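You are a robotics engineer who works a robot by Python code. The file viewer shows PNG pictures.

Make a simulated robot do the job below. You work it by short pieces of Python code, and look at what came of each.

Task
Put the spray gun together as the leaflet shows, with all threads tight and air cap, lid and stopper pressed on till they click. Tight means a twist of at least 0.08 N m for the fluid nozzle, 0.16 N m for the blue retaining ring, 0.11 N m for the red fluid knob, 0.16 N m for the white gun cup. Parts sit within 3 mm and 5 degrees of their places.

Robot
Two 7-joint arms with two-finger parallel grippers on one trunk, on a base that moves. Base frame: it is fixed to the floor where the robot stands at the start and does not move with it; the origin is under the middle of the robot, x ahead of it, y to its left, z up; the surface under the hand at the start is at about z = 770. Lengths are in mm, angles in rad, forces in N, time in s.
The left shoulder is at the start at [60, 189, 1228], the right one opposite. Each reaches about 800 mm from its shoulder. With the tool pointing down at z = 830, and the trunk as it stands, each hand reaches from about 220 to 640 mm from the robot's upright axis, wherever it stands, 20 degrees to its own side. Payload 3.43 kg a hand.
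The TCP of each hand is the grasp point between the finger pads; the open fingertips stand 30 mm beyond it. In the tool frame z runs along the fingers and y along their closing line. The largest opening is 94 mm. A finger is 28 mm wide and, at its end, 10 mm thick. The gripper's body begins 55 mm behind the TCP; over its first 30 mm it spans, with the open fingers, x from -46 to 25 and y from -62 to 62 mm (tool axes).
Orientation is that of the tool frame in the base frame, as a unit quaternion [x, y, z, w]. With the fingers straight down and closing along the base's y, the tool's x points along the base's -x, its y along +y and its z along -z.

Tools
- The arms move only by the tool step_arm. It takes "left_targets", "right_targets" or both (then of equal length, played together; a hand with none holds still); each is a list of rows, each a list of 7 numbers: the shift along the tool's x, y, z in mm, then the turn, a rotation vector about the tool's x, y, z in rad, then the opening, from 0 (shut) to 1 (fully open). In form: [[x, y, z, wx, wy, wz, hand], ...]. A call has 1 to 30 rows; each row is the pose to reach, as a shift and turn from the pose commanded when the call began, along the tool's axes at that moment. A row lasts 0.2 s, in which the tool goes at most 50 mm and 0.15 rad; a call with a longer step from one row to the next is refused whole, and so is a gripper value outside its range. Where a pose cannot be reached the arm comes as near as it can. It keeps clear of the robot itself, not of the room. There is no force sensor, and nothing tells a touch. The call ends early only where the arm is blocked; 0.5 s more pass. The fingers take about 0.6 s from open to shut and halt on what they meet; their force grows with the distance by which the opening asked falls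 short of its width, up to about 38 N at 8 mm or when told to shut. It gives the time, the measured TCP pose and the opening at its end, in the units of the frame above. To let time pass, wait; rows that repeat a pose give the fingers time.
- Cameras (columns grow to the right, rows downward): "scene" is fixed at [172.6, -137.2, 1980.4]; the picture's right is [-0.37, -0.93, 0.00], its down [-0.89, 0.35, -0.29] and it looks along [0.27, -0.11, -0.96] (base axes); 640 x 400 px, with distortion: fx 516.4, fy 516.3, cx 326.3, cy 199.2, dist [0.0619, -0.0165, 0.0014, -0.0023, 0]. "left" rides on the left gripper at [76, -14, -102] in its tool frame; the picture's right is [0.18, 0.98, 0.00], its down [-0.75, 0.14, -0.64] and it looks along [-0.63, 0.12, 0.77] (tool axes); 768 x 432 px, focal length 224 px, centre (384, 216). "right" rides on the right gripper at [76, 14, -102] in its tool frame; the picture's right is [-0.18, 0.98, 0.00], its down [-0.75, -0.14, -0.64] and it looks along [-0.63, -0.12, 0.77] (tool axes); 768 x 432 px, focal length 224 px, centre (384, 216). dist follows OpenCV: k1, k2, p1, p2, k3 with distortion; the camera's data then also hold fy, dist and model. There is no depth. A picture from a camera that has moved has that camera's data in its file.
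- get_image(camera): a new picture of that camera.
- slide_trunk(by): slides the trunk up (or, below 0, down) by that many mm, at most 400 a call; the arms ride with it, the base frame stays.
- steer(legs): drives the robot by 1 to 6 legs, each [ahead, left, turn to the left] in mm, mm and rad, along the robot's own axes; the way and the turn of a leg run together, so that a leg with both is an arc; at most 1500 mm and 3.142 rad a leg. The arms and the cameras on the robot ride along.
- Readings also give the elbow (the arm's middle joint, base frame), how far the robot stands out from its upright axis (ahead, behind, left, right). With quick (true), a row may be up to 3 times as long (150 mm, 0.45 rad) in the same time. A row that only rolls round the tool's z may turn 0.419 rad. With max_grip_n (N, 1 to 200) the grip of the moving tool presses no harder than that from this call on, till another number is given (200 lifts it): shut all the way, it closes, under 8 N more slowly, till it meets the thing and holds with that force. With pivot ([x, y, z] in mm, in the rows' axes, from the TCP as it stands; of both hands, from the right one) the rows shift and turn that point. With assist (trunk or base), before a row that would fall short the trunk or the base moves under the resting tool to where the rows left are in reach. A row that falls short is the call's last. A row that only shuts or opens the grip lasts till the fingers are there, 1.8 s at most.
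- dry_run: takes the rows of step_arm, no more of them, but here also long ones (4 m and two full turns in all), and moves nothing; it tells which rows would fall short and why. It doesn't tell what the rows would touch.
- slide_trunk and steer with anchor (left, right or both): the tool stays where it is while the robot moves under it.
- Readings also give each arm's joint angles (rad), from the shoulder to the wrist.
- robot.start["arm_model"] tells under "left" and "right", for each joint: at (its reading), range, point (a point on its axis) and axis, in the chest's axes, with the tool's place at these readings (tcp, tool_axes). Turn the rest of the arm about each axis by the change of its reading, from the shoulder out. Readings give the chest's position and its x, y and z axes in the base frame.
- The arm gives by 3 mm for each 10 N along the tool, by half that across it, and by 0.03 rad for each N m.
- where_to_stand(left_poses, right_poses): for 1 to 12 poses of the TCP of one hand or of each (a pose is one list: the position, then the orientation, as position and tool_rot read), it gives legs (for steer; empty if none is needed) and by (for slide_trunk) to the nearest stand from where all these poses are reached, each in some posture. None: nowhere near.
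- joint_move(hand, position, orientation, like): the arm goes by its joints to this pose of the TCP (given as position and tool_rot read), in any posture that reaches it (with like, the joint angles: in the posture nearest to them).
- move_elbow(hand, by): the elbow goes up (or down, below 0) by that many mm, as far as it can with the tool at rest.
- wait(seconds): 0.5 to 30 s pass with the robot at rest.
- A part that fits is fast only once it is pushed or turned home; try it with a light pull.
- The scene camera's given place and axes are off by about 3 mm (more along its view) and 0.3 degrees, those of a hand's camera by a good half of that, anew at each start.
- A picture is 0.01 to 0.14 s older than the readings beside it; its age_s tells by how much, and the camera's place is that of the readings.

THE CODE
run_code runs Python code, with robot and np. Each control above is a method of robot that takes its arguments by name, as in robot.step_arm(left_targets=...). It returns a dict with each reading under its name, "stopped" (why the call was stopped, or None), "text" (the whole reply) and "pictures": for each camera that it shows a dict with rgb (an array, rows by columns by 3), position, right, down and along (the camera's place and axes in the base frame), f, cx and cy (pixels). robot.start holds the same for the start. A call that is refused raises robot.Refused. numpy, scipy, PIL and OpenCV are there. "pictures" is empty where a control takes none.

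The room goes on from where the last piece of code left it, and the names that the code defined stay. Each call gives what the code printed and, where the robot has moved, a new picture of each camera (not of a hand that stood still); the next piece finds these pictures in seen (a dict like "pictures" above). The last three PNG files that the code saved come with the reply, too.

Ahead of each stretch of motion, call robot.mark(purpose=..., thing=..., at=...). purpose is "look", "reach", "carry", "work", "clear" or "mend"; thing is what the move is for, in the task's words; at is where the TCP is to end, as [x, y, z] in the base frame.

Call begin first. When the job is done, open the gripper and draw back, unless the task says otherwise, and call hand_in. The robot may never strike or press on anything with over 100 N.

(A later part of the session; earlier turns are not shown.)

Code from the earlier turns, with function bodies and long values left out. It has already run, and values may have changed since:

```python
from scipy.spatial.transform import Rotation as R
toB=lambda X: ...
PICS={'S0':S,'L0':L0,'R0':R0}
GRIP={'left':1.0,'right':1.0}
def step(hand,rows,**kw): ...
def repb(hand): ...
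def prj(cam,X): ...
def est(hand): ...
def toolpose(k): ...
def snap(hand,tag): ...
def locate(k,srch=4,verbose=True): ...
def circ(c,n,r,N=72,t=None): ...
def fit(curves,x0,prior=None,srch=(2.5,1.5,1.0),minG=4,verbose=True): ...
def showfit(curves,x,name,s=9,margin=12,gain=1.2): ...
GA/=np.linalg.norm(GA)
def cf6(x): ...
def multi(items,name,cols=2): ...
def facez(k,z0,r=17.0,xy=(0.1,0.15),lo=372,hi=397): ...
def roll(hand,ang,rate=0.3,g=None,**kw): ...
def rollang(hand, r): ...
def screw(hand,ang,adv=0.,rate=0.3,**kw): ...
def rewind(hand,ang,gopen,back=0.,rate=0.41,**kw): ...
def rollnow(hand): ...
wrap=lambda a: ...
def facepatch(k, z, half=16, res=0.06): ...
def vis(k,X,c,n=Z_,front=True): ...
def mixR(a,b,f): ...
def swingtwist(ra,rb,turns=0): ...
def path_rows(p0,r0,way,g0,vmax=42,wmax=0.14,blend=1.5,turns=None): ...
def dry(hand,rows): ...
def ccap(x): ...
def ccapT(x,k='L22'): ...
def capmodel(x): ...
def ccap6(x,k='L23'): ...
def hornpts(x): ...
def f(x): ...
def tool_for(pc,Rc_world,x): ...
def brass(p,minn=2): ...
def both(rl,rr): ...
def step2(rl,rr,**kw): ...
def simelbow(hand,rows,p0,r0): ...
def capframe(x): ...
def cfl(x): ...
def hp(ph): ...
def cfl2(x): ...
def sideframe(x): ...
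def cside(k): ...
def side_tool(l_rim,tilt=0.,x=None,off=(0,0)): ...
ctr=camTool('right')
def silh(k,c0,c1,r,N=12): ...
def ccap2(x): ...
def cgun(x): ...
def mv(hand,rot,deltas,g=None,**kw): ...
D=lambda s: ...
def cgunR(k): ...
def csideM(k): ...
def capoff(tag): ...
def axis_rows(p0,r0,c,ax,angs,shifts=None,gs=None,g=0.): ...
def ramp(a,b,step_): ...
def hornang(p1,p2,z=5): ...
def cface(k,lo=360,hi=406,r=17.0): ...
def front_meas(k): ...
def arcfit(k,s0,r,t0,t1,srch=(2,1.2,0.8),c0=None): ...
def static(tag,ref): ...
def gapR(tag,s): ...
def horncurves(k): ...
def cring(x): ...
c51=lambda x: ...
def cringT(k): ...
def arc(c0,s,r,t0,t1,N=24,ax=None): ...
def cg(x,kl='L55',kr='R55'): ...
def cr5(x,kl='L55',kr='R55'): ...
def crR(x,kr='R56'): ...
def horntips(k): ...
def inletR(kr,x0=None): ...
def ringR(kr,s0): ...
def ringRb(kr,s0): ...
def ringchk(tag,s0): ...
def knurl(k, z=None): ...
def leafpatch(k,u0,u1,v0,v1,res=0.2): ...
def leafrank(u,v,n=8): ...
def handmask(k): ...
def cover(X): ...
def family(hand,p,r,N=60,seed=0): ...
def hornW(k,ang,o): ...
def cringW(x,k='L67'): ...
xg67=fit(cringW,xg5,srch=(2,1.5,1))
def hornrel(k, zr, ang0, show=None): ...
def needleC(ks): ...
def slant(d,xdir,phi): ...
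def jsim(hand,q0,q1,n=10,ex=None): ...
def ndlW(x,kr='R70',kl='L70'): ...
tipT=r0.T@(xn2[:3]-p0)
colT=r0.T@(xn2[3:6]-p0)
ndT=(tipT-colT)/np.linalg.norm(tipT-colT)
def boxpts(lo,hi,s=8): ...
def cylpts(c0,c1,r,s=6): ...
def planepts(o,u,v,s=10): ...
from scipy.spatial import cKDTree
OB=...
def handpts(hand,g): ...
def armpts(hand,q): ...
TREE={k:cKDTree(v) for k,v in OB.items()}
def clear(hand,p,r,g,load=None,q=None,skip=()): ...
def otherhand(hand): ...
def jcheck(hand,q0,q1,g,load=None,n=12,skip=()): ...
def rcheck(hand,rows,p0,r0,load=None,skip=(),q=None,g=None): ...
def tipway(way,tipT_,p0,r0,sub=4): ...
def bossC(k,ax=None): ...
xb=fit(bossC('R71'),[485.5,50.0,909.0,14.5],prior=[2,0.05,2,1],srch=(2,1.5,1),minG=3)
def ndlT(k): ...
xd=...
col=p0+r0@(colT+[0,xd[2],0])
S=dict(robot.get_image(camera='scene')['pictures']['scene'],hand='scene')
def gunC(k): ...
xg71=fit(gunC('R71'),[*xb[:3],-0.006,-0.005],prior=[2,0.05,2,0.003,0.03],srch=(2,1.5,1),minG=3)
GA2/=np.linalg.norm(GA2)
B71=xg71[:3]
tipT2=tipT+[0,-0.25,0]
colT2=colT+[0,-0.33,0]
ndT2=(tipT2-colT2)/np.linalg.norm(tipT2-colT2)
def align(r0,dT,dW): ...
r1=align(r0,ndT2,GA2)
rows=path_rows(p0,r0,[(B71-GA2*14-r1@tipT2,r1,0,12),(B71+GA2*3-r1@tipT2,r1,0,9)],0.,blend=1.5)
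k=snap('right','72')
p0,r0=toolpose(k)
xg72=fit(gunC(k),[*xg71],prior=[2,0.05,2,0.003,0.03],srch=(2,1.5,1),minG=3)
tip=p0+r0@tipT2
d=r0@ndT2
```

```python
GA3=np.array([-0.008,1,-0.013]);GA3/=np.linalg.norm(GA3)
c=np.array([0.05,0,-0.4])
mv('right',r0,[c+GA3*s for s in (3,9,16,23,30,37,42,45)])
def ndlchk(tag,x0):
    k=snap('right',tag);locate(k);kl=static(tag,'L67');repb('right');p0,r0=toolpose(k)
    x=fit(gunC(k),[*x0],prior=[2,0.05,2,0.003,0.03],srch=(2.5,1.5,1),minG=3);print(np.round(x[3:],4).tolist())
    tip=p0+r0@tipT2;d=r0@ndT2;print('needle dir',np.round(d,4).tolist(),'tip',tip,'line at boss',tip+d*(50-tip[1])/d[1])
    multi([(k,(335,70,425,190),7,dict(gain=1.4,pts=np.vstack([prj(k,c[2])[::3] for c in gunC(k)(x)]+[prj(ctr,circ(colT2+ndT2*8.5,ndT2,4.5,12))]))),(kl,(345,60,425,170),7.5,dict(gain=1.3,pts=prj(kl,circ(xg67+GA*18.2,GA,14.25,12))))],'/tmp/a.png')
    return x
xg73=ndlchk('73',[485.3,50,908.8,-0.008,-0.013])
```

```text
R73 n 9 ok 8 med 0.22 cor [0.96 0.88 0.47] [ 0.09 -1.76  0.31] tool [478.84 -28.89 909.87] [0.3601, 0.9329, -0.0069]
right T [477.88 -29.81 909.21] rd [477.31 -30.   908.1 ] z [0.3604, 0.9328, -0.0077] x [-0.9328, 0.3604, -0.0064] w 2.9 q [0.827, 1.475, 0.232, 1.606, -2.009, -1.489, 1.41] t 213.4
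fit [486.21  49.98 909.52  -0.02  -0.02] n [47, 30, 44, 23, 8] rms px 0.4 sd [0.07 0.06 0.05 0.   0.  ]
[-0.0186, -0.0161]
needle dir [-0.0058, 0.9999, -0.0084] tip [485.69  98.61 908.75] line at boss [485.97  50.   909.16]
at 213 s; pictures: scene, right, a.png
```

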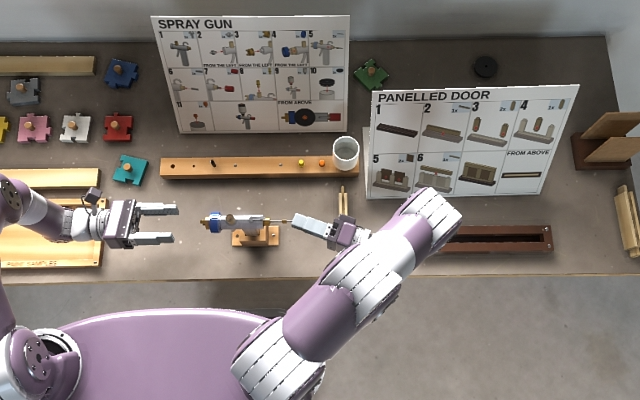

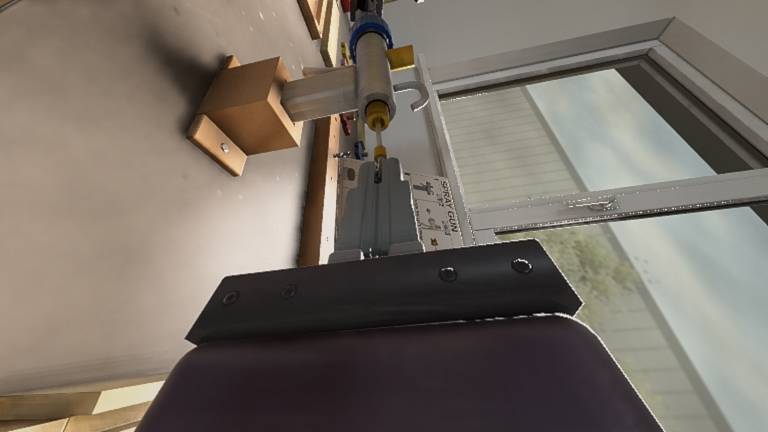

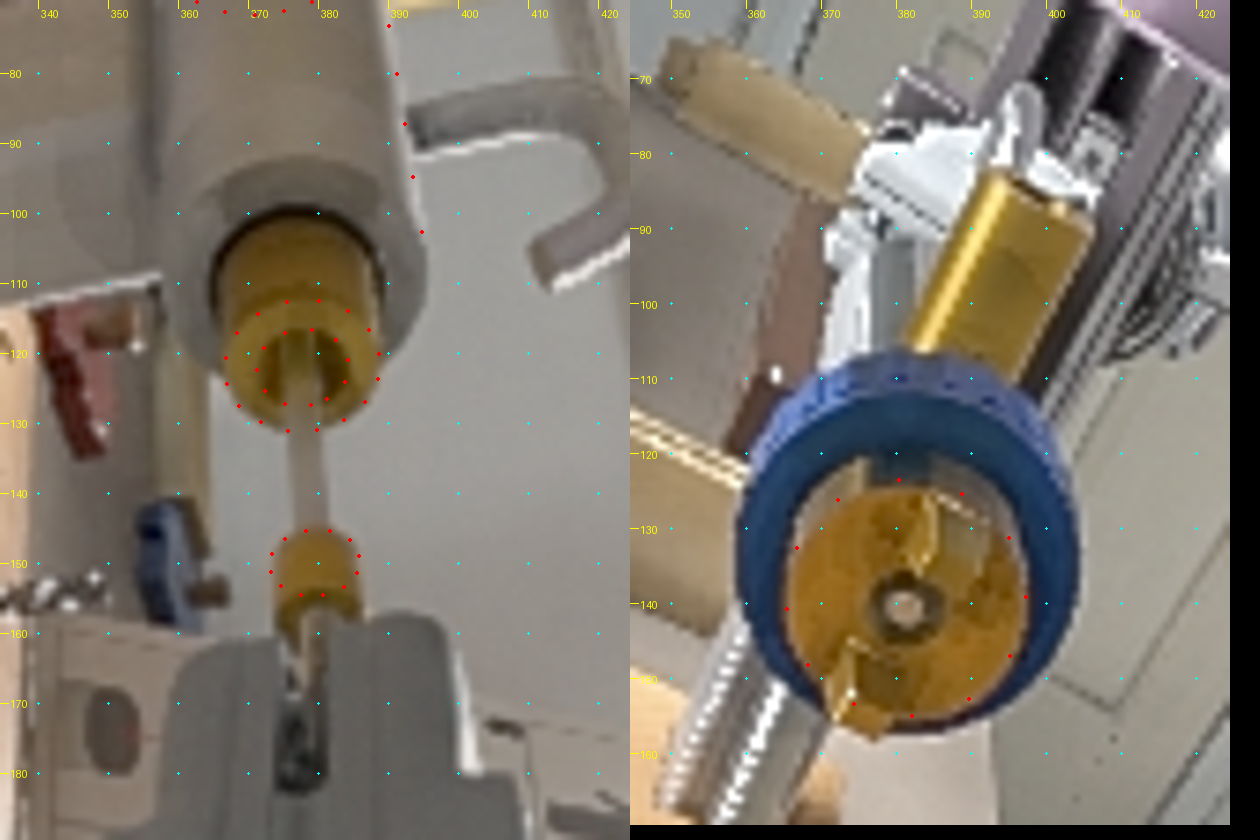

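```python
p0,r0=toolpose('R73');dN=np.array([-0.007,1,-0.010]);c=np.array([0.2,0,0.35])
mv('right',r0,[c+dN*s for s in (4,12,20,26,31,36,41,45)])
xg74=ndlchk('74',[485.6,50,909,-0.015,-0.014])
multi([('R74',(345,120,425,200),11,dict(gain=1.5))],'/tmp/b.png')
```

```text
R74 n 1 ok 0 med 1.24 cor [0.27 0.52 0.81] [ 2.17 -2.01 -0.81] tool [479.13  16.28 910.27] [0.3601, 0.9329, -0.0102]
right T [478.77  15.81 909.09] rd [477.58  15.81 908.8 ] z [0.3593, 0.9331, -0.0129] x [-0.9332, 0.3593, -0.0054] w 2.9 q [0.712, 1.454, 0.29, 1.674, -1.888, -1.471, 1.304] t 215.4
fit [486.64  49.99 908.74  -0.02  -0.01] n [18, 12, 45, 24, 7] rms px 0.47 sd [0.11 0.05 0.1  0.   0.  ]
[-0.0249, -0.01]
needle dir [-0.0058, 0.9999, -0.0108] tip [485.97 143.77 908.82] line at boss [486.51  50.   909.83]
at 215 s; pictures: scene, right, a.png, b.png
```

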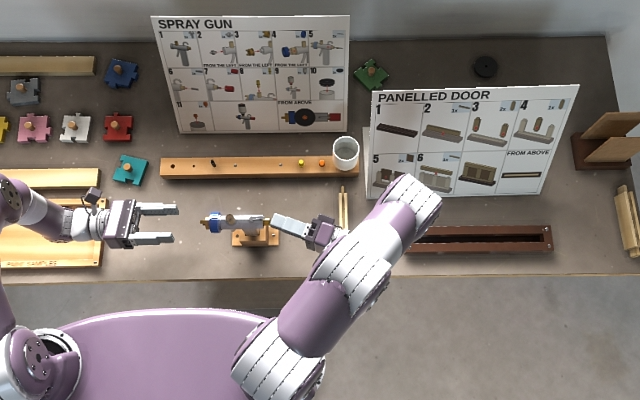

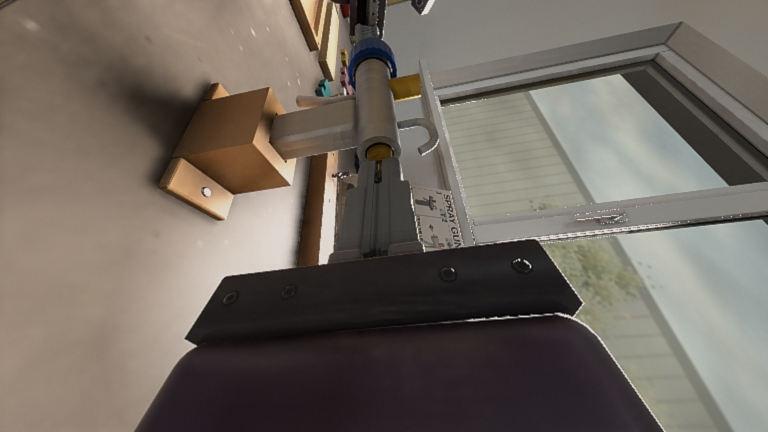

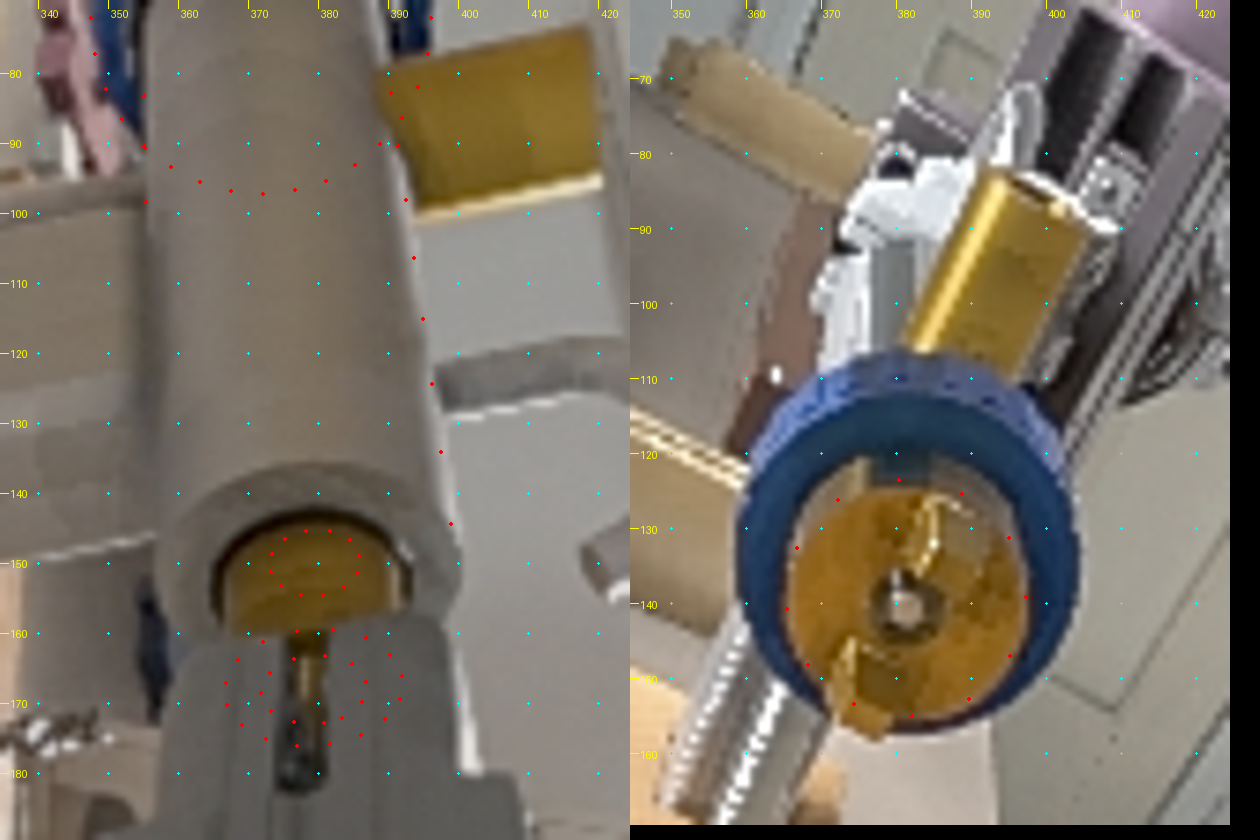

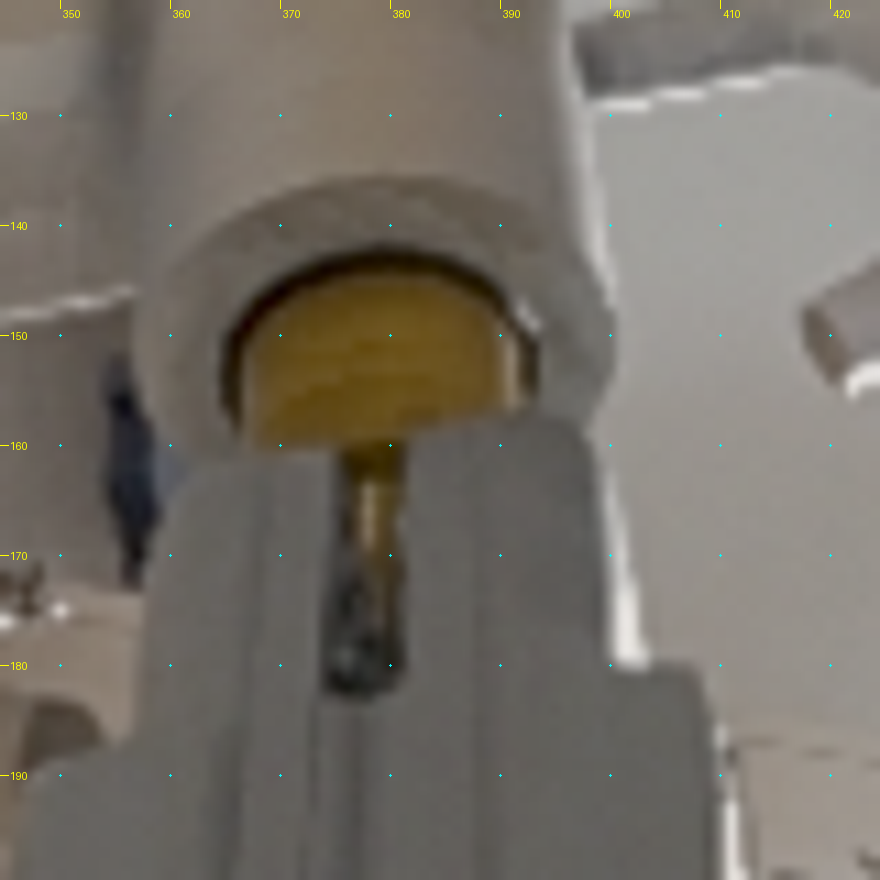

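```python
p0,r0=toolpose('R74');dT=r0.T@(dN/np.linalg.norm(dN))
robot.mark(purpose='work',thing='needle',at=list(toB(p0)))
rows=[[0,0,0,0,0,0,0.12]]+[[*map(float,-dT*s),0,0,0,0.12] for s in (5,14,22,25)]+[[*map(float,-dT*25),0,0,0,0.0]]
step('right',rows)
xg75=ndlchk('75',[485.8,50,909,-0.015,-0.014])
p0,r0=toolpose('R75');B=xg75[:3]
multi([('R75',(350,110,410,180),13,dict(gain=1.5,pts=prj('R75',[B-GA3*s for s in (0,5,10,15,20,25)])))],'/tmp/b.png')
```

```text
R75 no specks
right T [477.63 -10.69 909.44] rd [478.96  -9.67 910.3 ] z [0.3592, 0.9332, -0.0119] x [-0.9333, 0.3592, -0.0034] w 0.1 q [0.778, 1.457, 0.265, 1.637, -1.958, -1.477, 1.365] t 217.4
fit [486.15  49.91 907.49  -0.03  -0.02] n [44, 30, 47, 22, 8] rms px 0.41 sd [0.13 0.13 0.05 0.   0.  ]
[-0.0335, -0.0164]
needle dir [-0.0068, 0.9999, -0.0112] tip [484.35 116.81 907.91] line at boss [484.81  50.   908.66]
at 217 s; pictures: scene, right, a.png, b.png
```

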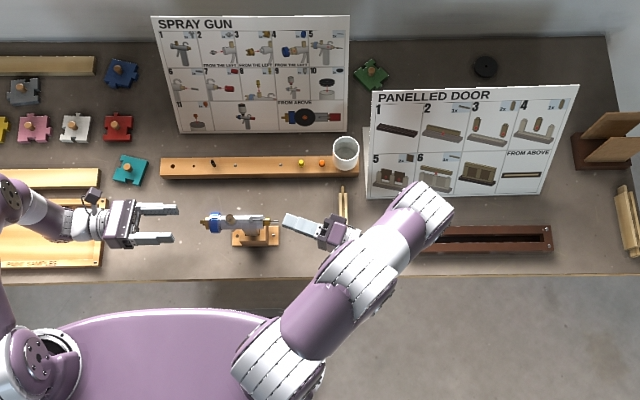

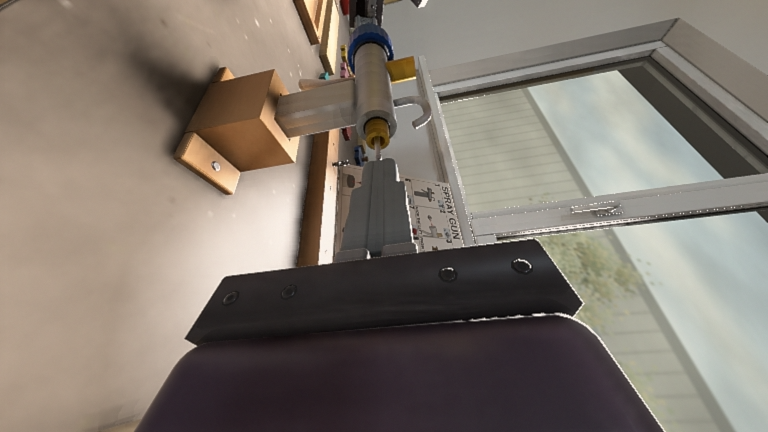

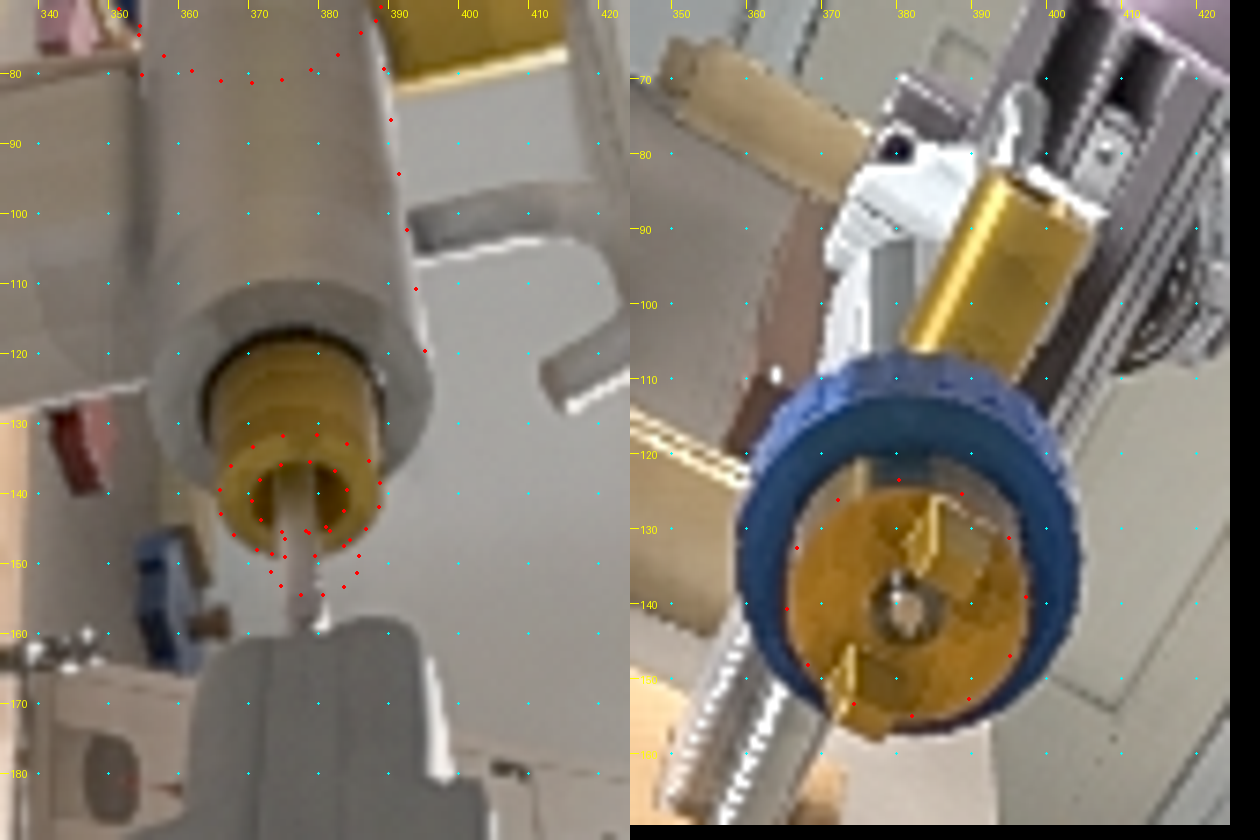

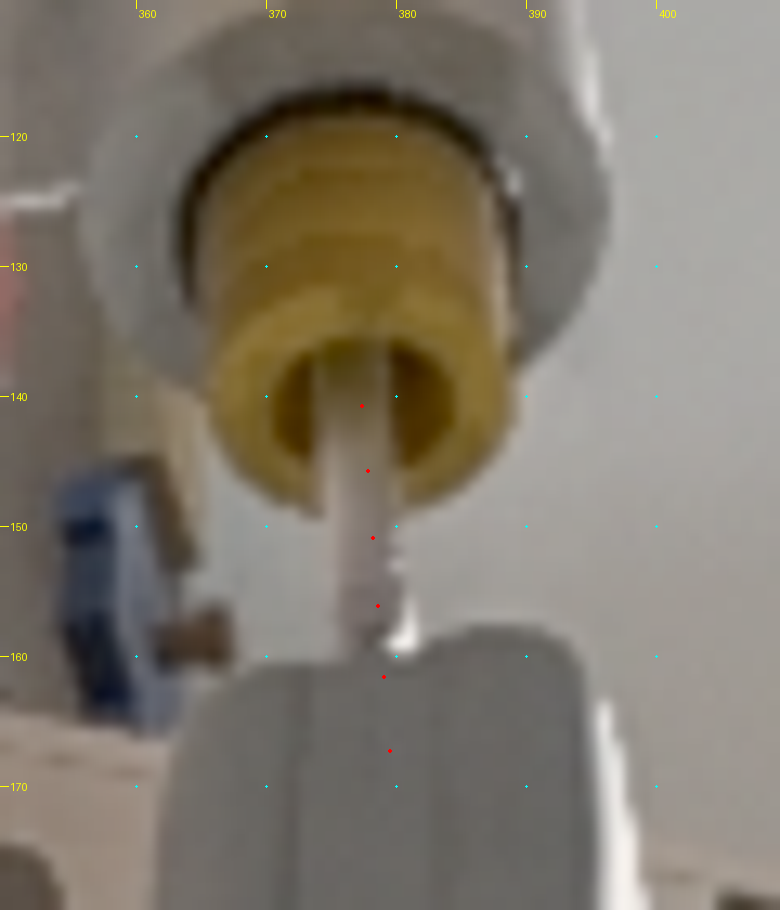

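```python
step('right',[[*map(float,dT*s+[0,-0.5,0]),0,0,0,0.0] for s in (4,11,17,21,24.5,27)])
k=snap('right','76');repb('right');kl=static('76','L67')
multi([(k,(345,120,425,200),10,dict(gain=1.5)),(kl,(345,60,425,170),7.5,dict(gain=1.3,pts=prj(kl,circ(xg67+GA*18.2,GA,14.25,12))))],'/tmp/b.png')
robot.mark(purpose='clear',thing='needle',at=list(toB(p0-GA*15)))
step('right',[[*map(float,-dT*s),0,0,0,g] for s,g in ((5,0.0),(18,0.05),(33,0.15),(40,0.25))])
xg77=ndlchk('77',[485.8,50,909,-0.015,-0.014])
B=xg77[:3]
multi([('R77',(350,100,410,170),13,dict(gain=1.5,pts=prj('R77',[B-GA3*s for s in (0,5,10,15,20,25)])))],'/tmp/a.png')
```

```text
right T [478.12   7.25 908.09] rd [478.44   9.08 908.6 ] z [0.3659, 0.9306, -0.0086] x [-0.9306, 0.3659, -0.0076] w 0.1 q [0.724, 1.45, 0.293, 1.667, -1.895, -1.471, 1.309] t 218.7
R77 no specks
right T [479.09 -25.02 909.32] rd [478.95 -23.38 909.4 ] z [0.36, 0.9329, -0.0106] x [-0.933, 0.3599, -0.0052] w 23.8 q [0.81, 1.461, 0.255, 1.607, -1.991, -1.485, 1.4] t 219.9
fit [487.17  49.95 907.87  -0.03  -0.02] n [47, 29, 44, 23, 8] rms px 0.44 sd [0.08 0.08 0.05 0.   0.  ]
[-0.0321, -0.0168]
needle dir [-0.006, 0.9999, -0.0107] tip [485.92 102.48 907.87] line at boss [486.23  50.   908.43]
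at 220 s; pictures: scene, right, b.png, a.png
```

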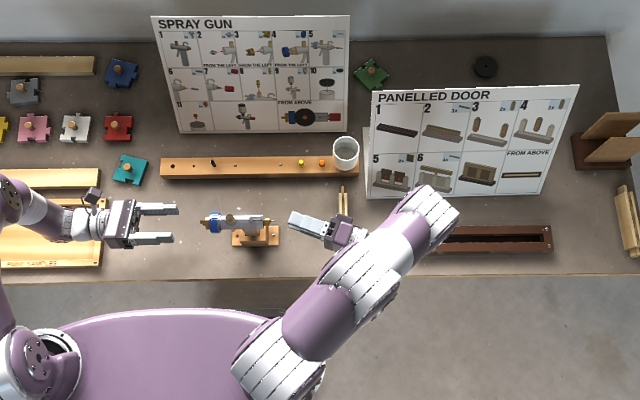

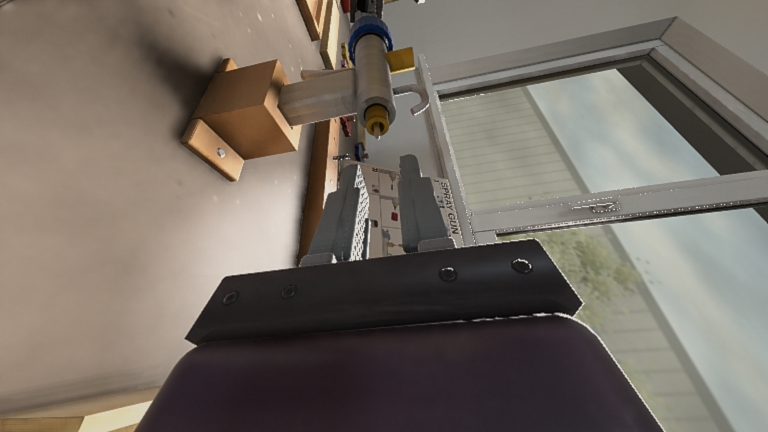

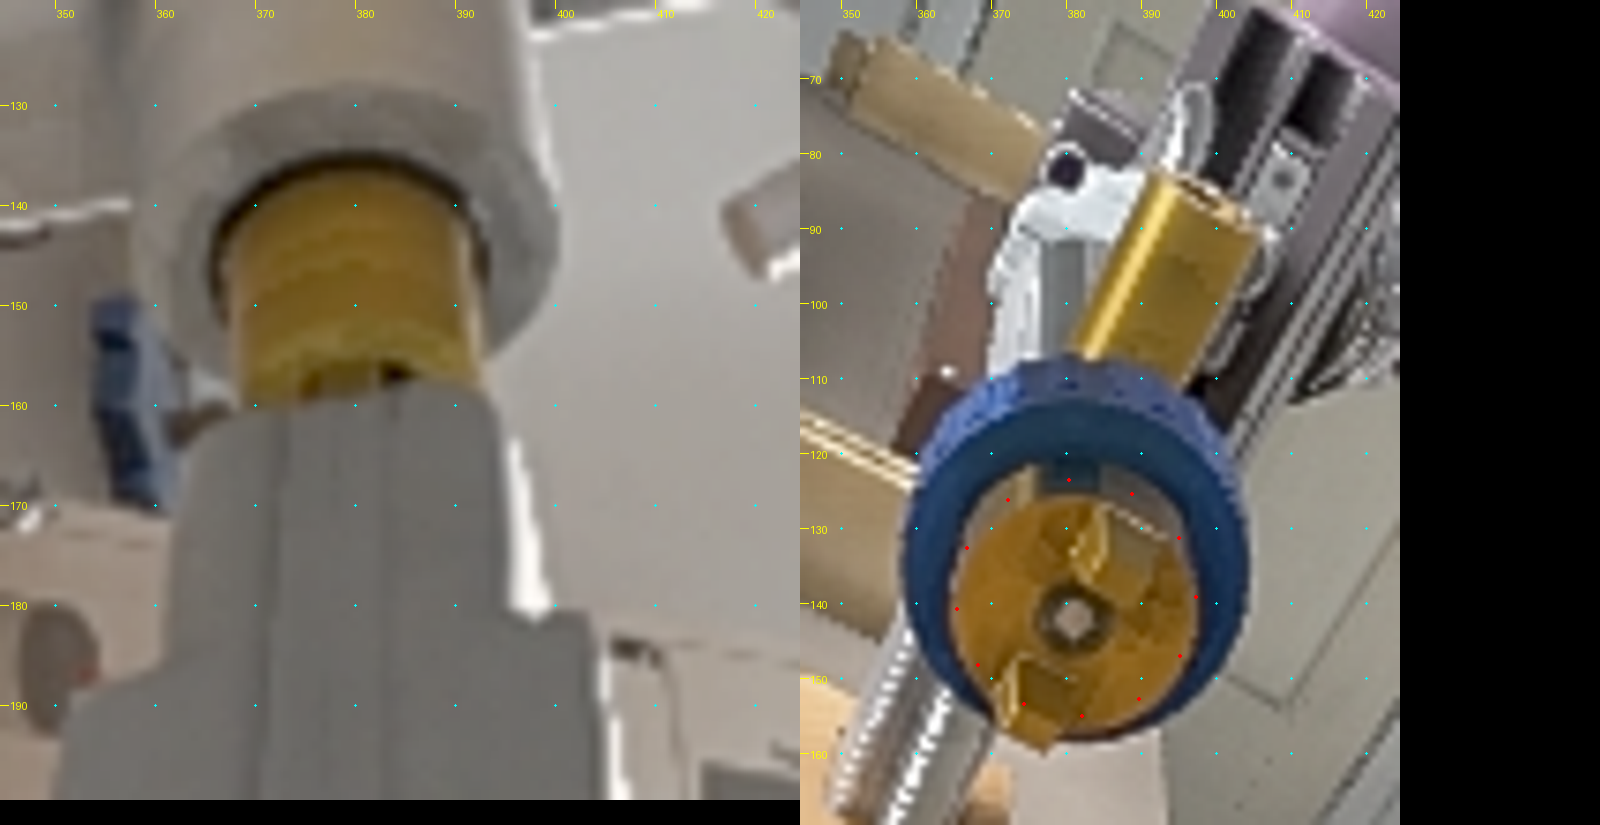

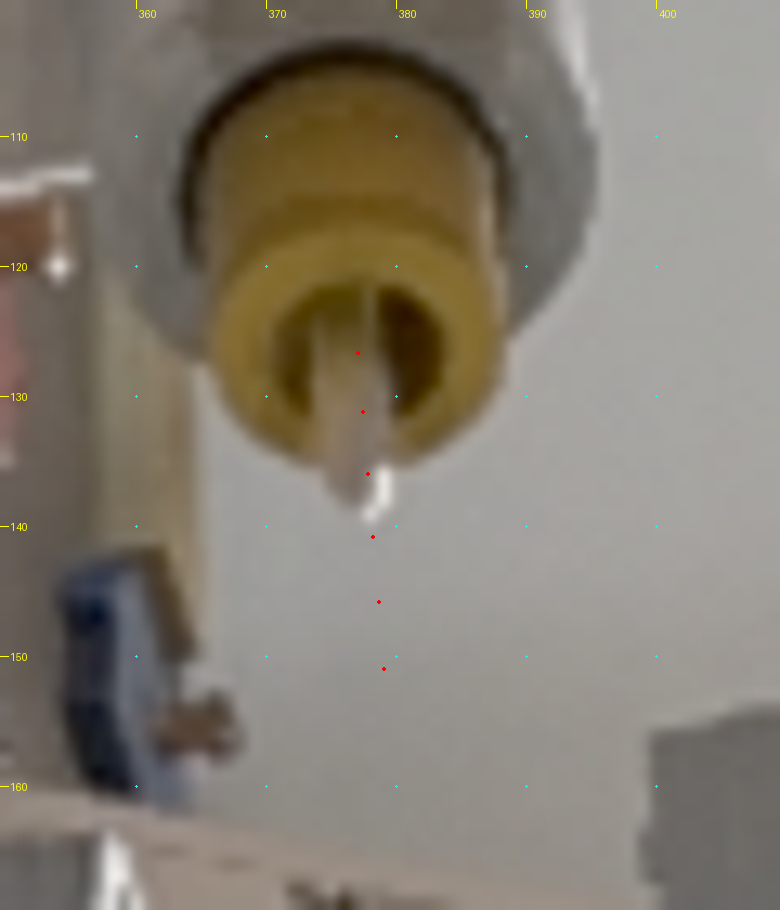

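```python
def springC(ks):
    def c(x):
        b=np.array([x[0],x[1],802.]);t=np.array([x[2],x[3],x[4]]);d=(t-b)/np.linalg.norm(t-b);out=[]
        for k in ks:
            out+=[(k,None,X) for X in silh(k,b+d*3,t-d*3,x[5],14)]
            X=circ(t,d,x[5],36);out.append((k,None,X,vis(k,X,t,d,False)))
            X=circ(b,d,x[5],36);out.append((k,None,X,vis(k,X,b,d)))
        return out
    return c
ks=['R69','R68','R70','L66','L67','L5','L56']
xs_=fit(springC(ks),[654.1,197,654.1,197.3,832,4.5],srch=(2.5,1.5,1.2),minG=3)
showfit(springC(['R69','R68','L66','L67']),xs_,'/tmp/a.png',s=10,margin=8)
for k in ks: print(k,fit(lambda x:springC([k])(np.r_[xs_[0]+x[0],xs_[1]+x[1],xs_[2]+x[0],xs_[3]+x[1],xs_[4:]]),[0,0],prior=[1,1],verbose=False))
```

```text
fit [654.4  197.3  654.05 196.8  831.29   3.99] n [14, 14, 19, 16, 7, 7, 19, 0, 4, 4, 19, 0, 4, 11, 17, 2, 14, 14, 14, 18, 14, 14, 18, 17, 13, 14, 16, 18] rms px 0.44 sd [0.04 0.04 0.03 0.03 0.07 0.02]
R69 [0.01 0.11]
R68 [0.01 0.16]
R70 [ 0.01 -0.26]
L66 [ 1.1  -1.47]
L67 [ 0.26 -0.21]
L5 [-0.12 -0.07]
L56 [ 0.64 -0.08]
at 220 s; pictures: a.png
```

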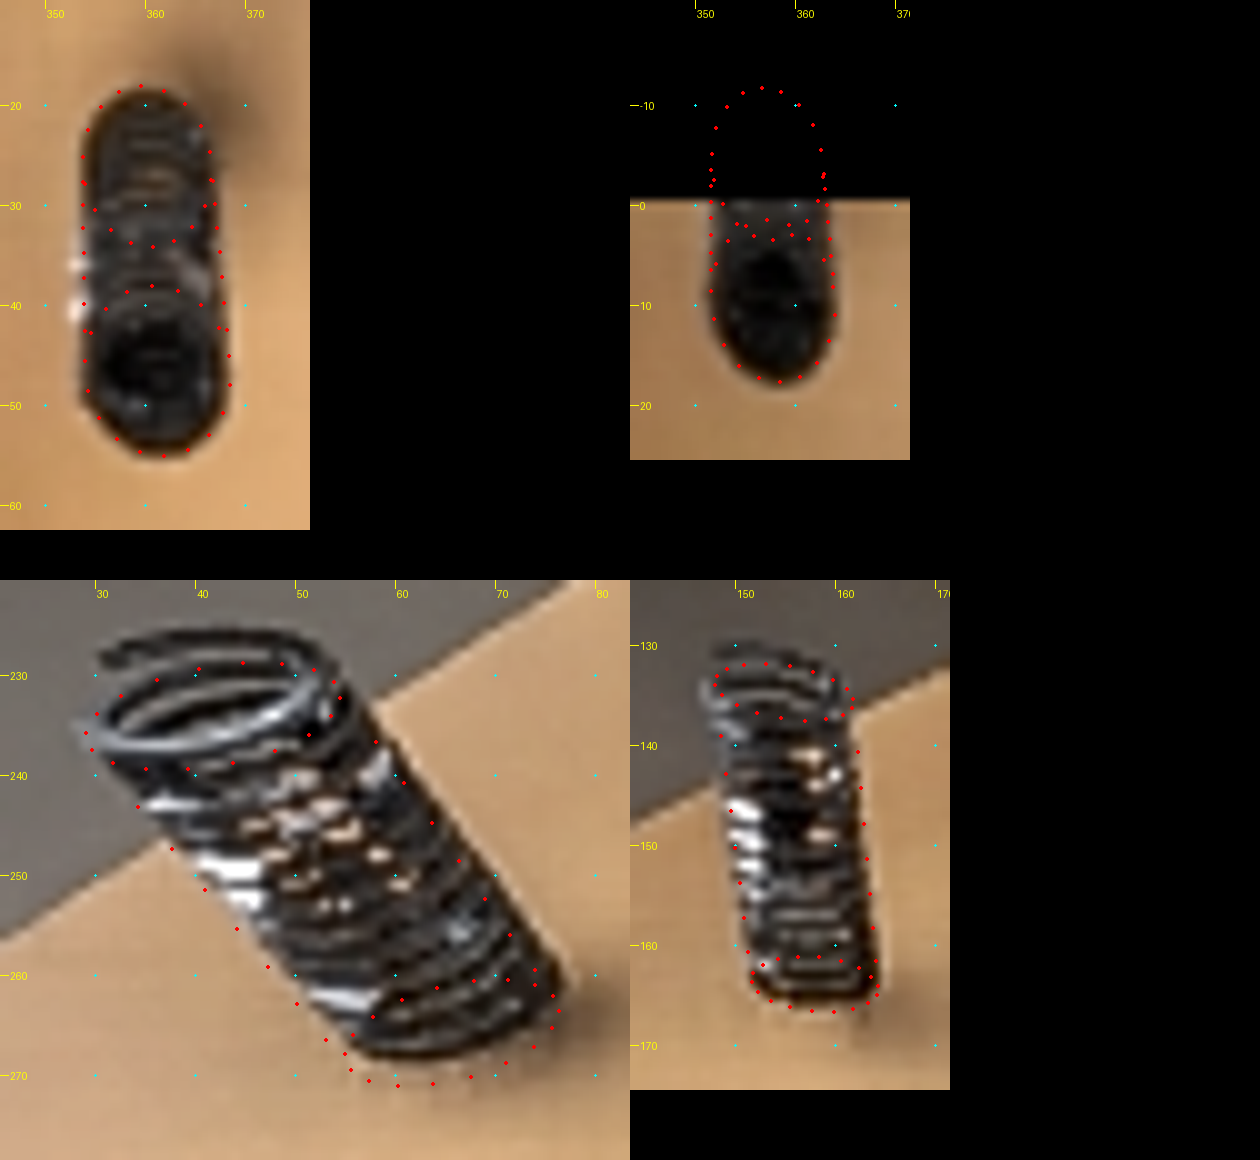

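```python
St=np.array([654.25,197.0,832.2]);Sd=np.array([0,0,-1.])
phS=np.radians(21);Rg=slant(Sd,[0,-1,0],phS);ntS=Rg.T@Sd;ttS=np.array([3,0,28.3])-10.5*ntS;pg=St-Rg@ttS
p0,r0=est('right');FT=np.array([3,0,28.3])
ppre=pg+[0,0,38]
way=tipway([([530,-2,932],mixR(r0,Rg,0.14),0.25),([622,130,915],mixR(r0,Rg,0.75),0.25),(ppre+Rg@FT+[-2,-4,12],mixR(r0,Rg,0.98),0.25),(ppre+Rg@FT,Rg,0.25,16)],FT,p0,r0)
rows=path_rows(p0,r0,way,GRIP['right'],vmax=42,wmax=0.135,blend=2.5)
del TREE['other'];otherhand('left')
TREE['boss']=cKDTree(np.vstack([OB['boss'],cylpts([486,36,908],[486,50,908],2,2)]))
rcheck('right',rows,p0,r0);dry('right',rows)
```

```text
0 [483. -25. 912.] [ 0.8   1.46  0.25  1.58 -2.   -1.49  1.41]  [(30, 'boss'), (35, 'stile'), (54, 'gun')]
1 [496. -26. 919.] [ 0.76  1.42  0.25  1.56 -2.   -1.49  1.41]  [(32, 'boss'), (42, 'stile'), (55, 'gun')]
2 [515. -27. 929.] [ 0.71  1.36  0.25  1.52 -2.02 -1.48  1.41]  [(40, 'boss'), (54, 'stile'), (57, 'gun')]
3 [531. -21. 935.] [ 0.65  1.32  0.25  1.5  -2.03 -1.45  1.39]  [(48, 'boss'), (50, 'cup'), (57, 'gun')]
4 [543.  -9. 937.] [ 0.58  1.28  0.25  1.48 -2.04 -1.41  1.35]  [(32, 'cup'), (52, 'boss'), (54, 'gun')]
5 [554.   5. 937.] [ 0.52  1.25  0.24  1.47 -2.05 -1.36  1.3 ]  [(28, 'cup'), (52, 'gun'), (53, 'boss')]
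6 [565.  19. 937.] [ 0.45  1.21  0.24  1.46 -2.05 -1.31  1.27]  [(35, 'cup'), (52, 'gun'), (57, 'boss')]
7 [576.  34. 938.] [ 0.39  1.18  0.24  1.46 -2.06 -1.25  1.23]  [(40, 'cup'), (56, 'gun'), (62, 'boss')]
8 [586.  49. 938.] [ 0.32  1.15  0.24  1.45 -2.08 -1.19  1.2 ]  [(43, 'cup'), (63, 'gun'), (70, 'boss')]
9 [596.  64. 938.] [ 0.26  1.12  0.24  1.44 -2.09 -1.12  1.17]  [(54, 'cup'), (71, 'gun'), (77, 'leafD')]
10 [605.  80. 938.] [ 0.19  1.09  0.24  1.43 -2.12 -1.05  1.15]  [(72, 'cup'), (75, 'gun'), (82, 'leafD')]
11 [615.  95. 938.] [ 0.13  1.06  0.24  1.42 -2.14 -0.98  1.14]  [(78, 'gun'), (82, 'cup'), (85, 'boss')]
12 [624. 111. 936.] [ 0.06  1.05  0.24  1.4  -2.18 -0.91  1.13]  [(83, 'gun'), (84, 'cup'), (90, 'boss')]
13 [632. 129. 930.] [-0.01  1.04  0.24  1.38 -2.22 -0.83  1.13]  [(85, 'spring'), (87, 'gun'), (91, 'rack')]
14 [639. 148. 920.] [-0.08  1.05  0.24  1.35 -2.26 -0.74  1.13]  [(67, 'spring'), (82, 'rack'), (88, 'gun')]
15 [646. 167. 909.] [-0.15  1.07  0.24  1.32 -2.32 -0.66  1.15]  [(50, 'spring'), (73, 'rack'), (92, 'gun')]
16 [651. 182. 897.] [-0.21  1.1   0.23  1.28 -2.38 -0.59  1.18]  [(35, 'spring'), (63, 'rack'), (91, 'gun')]
17 [654. 188. 890.] [-0.23  1.12  0.23  1.26 -2.41 -0.56  1.19]  [(27, 'spring'), (56, 'rack'), (86, 'table')]
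18 [654. 190. 887.] [-0.24  1.13  0.23  1.25 -2.42 -0.55  1.2 ]  [(25, 'spring'), (53, 'rack'), (83, 'table')]
19 rows: every row is in reach
at 220 s; pictures: scene
```

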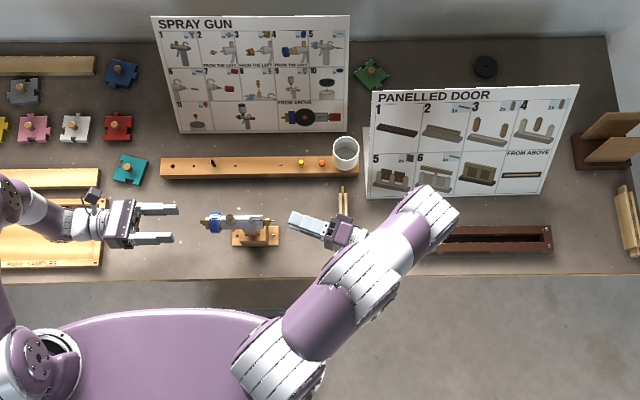

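```python
way=tipway([([525,-2,945],mixR(r0,Rg,0.14),0.25),([620,130,925],mixR(r0,Rg,0.75),0.25),(ppre+Rg@FT+[-2,-4,12],mixR(r0,Rg,0.98),0.25),(ppre+Rg@FT,Rg,0.25,16)],FT,p0,r0)
rows=path_rows(p0,r0,way,GRIP['right'],vmax=42,wmax=0.135,blend=2.5)
robot.mark(purpose='reach',thing='spring',at=list(toB(pg)))
step('right',rows,max_grip_n=14)
k=snap('right','78');locate(k);kl=static('78','L67');repb('right');print(ppre,Rg[:,2])
x=fit(lambda x:springC([k])(np.r_[xs_[0]+x[0],xs_[1]+x[1],xs_[2]+x[0],xs_[3]+x[1],xs_[4:]]),[0,0],prior=[2,2])
multi([(k,(345,90,415,180),9,dict(gain=1.3,pts=np.vstack([prj(k,c[2])[::2] for c in springC([k])(xs_)]))),(kl,(90,60,210,190),6,dict(gain=1.3))],'/tmp/a.png')
```

```text
R78 n 15 ok 13 med 0.15 cor [0.65 0.7  0.19] [ 1.69 -0.85 -0.6 ] tool [653.04 191.46 886.65] [0.0041, 0.3543, -0.9351]
right T [652.27 190.65 886.26] rd [652.11 190.89 885.5 ] z [0.0031, 0.3527, -0.9357] x [-0.0003, -0.9357, -0.3527] w 23.8 q [-0.248, 1.182, 0.075, 1.391, -2.381, -0.52, 1.159] t 224.5
[654.25 189.66 887.2 ] [ 0.    0.36 -0.93]
fit [-0.34  0.74] n [11, 14, 18, 18] rms px 0.34 sd [0.05 0.1 ]
at 225 s; pictures: scene, right, a.png
```

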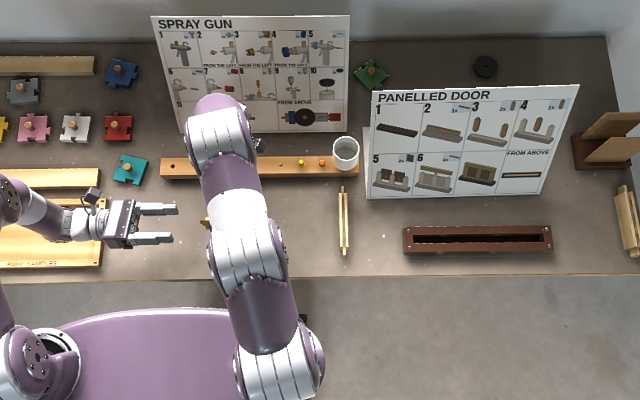

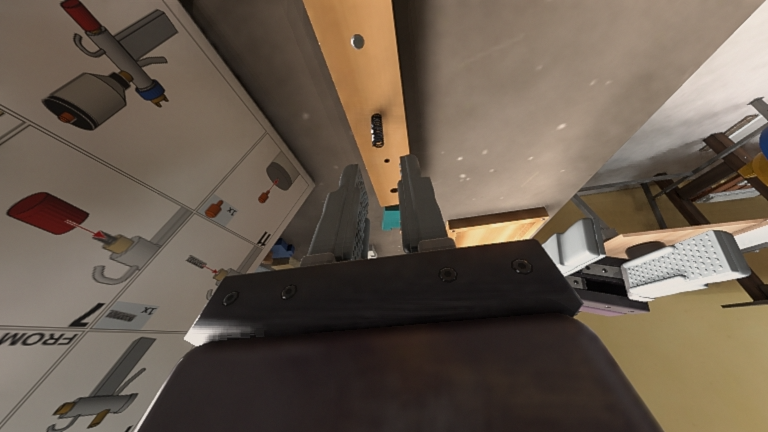

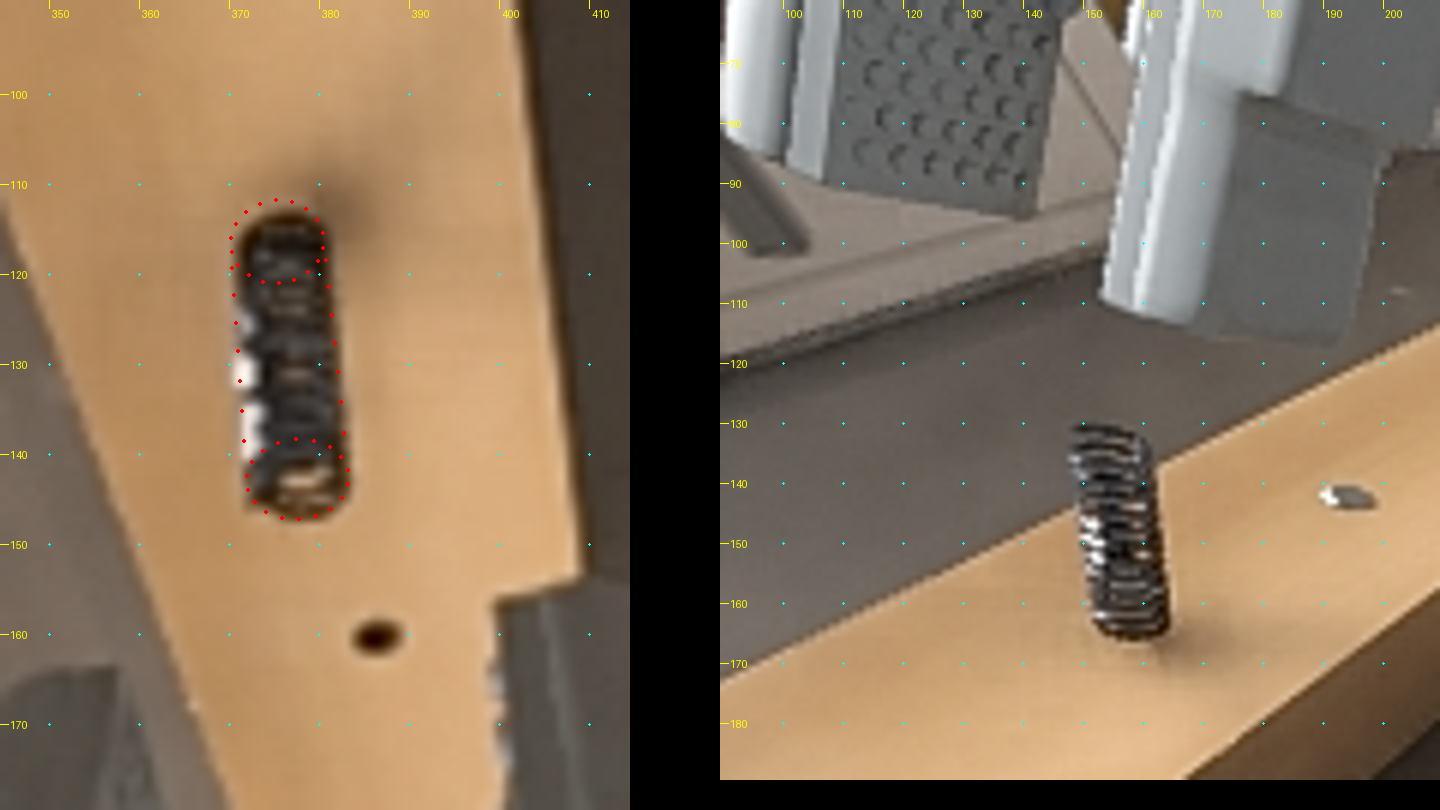

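```python
p0,r0=toolpose('R78');pg2=pg+[-0.45,0.5,0]
rows=path_rows(p0,r0,[(pg2,Rg,0.19)],GRIP['right'],vmax=14);rows+=[rows[-1][:6]+[0.0]]
step('right',rows)
k=snap('right','79');locate(k);kl=static('79','L67');repb('right');print(pg2)
multi([(k,(345,120,415,210),9,dict(gain=1.3)),(kl,(110,80,210,190),7,dict(gain=1.3))],'/tmp/a.png')
```

```text
R79 n 16 ok 14 med 0.13 cor [0.76 0.51 0.2 ] [ 0.34 -1.65 -0.43] tool [655.16 189.85 849.27] [-0.0042, 0.3595, -0.9331]
right T [654.24 189.32 849.01] rd [654.32 189.59 848.8 ] z [-0.0059, 0.3592, -0.9332] x [0.0005, -0.9332, -0.3592] w 8.1 q [-0.239, 1.292, 0.079, 1.293, -2.358, -0.52, 1.124] t 226.7
[653.8  190.16 849.2 ]
at 227 s; pictures: scene, right, a.png
```

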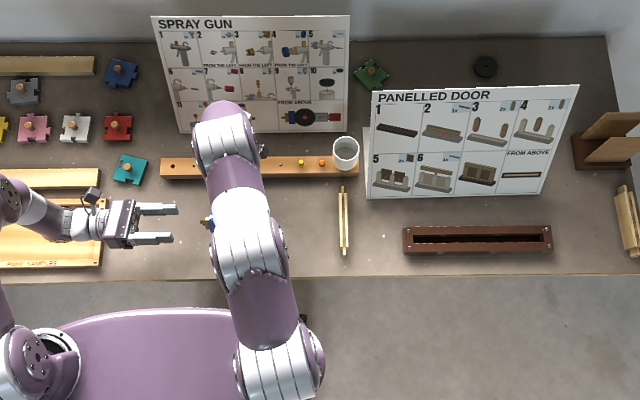

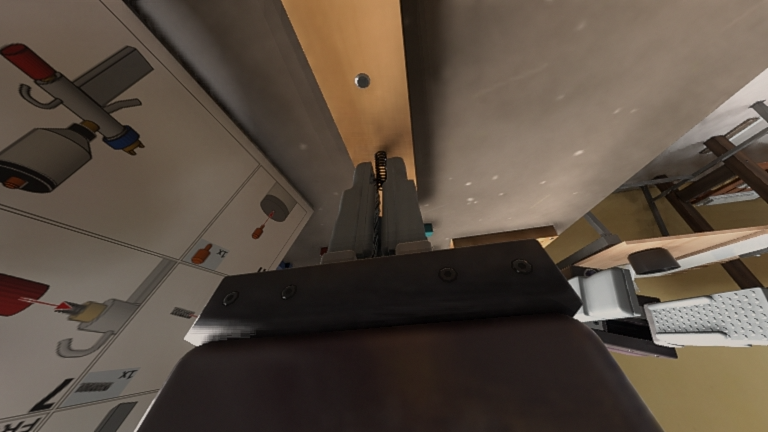

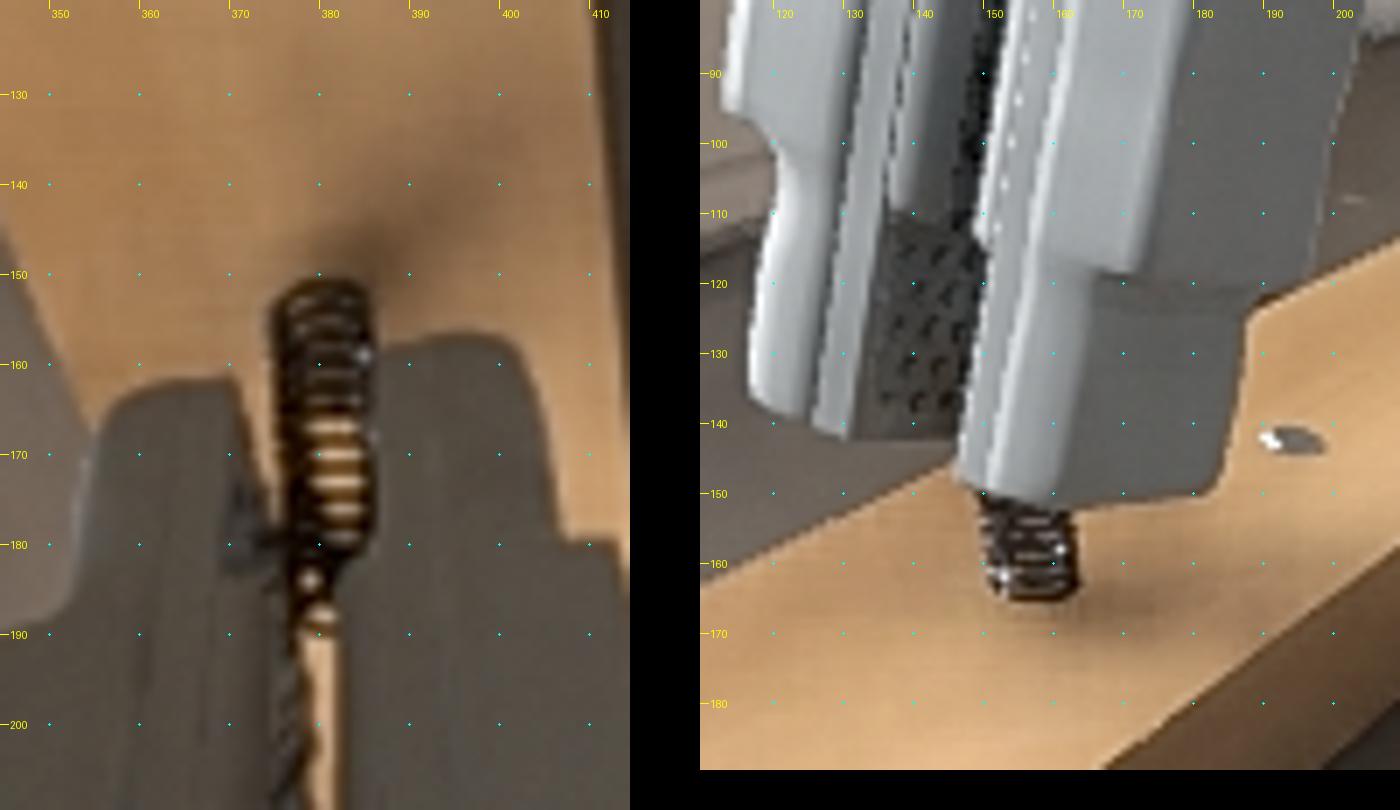

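```python
p0,r0=toolpose('R79')
robot.mark(purpose='carry',thing='spring',at=list(toB([478,15,908])))
mv('right',r0,[[0,0,s] for s in (3,11,23,32,35)])
k=snap('right','80');locate(k);kl=static('80','L67');repb('right');p0,r0=toolpose(k)
def sprW(x,kr='R80',kl='L80'):
    b=np.array(x[:3]);d=np.array([x[3],x[4],1]);d/=np.linalg.norm(d);out=[]
    for k,L in ((kr,17),(kl,12)):
        out+=[(k,None,X) for X in silh(k,b+d*2,b+d*L,4.0,14)]
        X=circ(b,d,4.0,36);out.append((k,None,X,vis(k,X,b,d)))
    return out
xsp=fit(sprW,[655,197.4,837,0,0],prior=[2,2,2,0.02,0.05],srch=(2.5,1.5,1.2),minG=3)
showfit(sprW,xsp,'/tmp/a.png',s=12,margin=16)
sbT=r0.T@(xsp[:3]-p0);sdT=-r0.T@np.array([xsp[3],xsp[4],1]);sdT/=np.linalg.norm(sdT);print('end',sbT,'dir',np.round(sdT,4).tolist(),np.degrees(np.arctan2(sdT[0],sdT[2])))
p9,r9=toolpose('R79');print('as grasped',r9.T@(np.array([654.8,197.5,801.7])-p9))
multi([(kk,(355,135,410,200),11,dict(gain=1.5)) for kk in ('R79','R80')],'/tmp/b.png')
```

```text
R80 n 18 ok 15 med 0.21 cor [1.04 0.9  0.35] [ 1.35 -0.28  0.36] tool [654.61 190.51 884.21] [-0.004, 0.3603, -0.9328]
right T [653.59 189.51 883.7 ] rd [654.75 189.87 883.8 ] z [-0.0041, 0.359, -0.9333] x [0.0005, -0.9333, -0.359] w 8.0 q [-0.243, 1.194, 0.075, 1.372, -2.386, -0.536, 1.159] t 228.0
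fit [654.09 197.55 838.85   0.04   0.01] n [14, 13, 17, 14, 13, 17] rms px 0.44 sd [0.07 0.12 0.08 0.01 0.02]
end [ 9.78  0.35 44.85] dir [0.369, 0.0321, 0.9289] 21.6653401847115
as grasped [ 9.97  0.17 47.14]
at 228 s; pictures: scene, right, a.png, b.png
```

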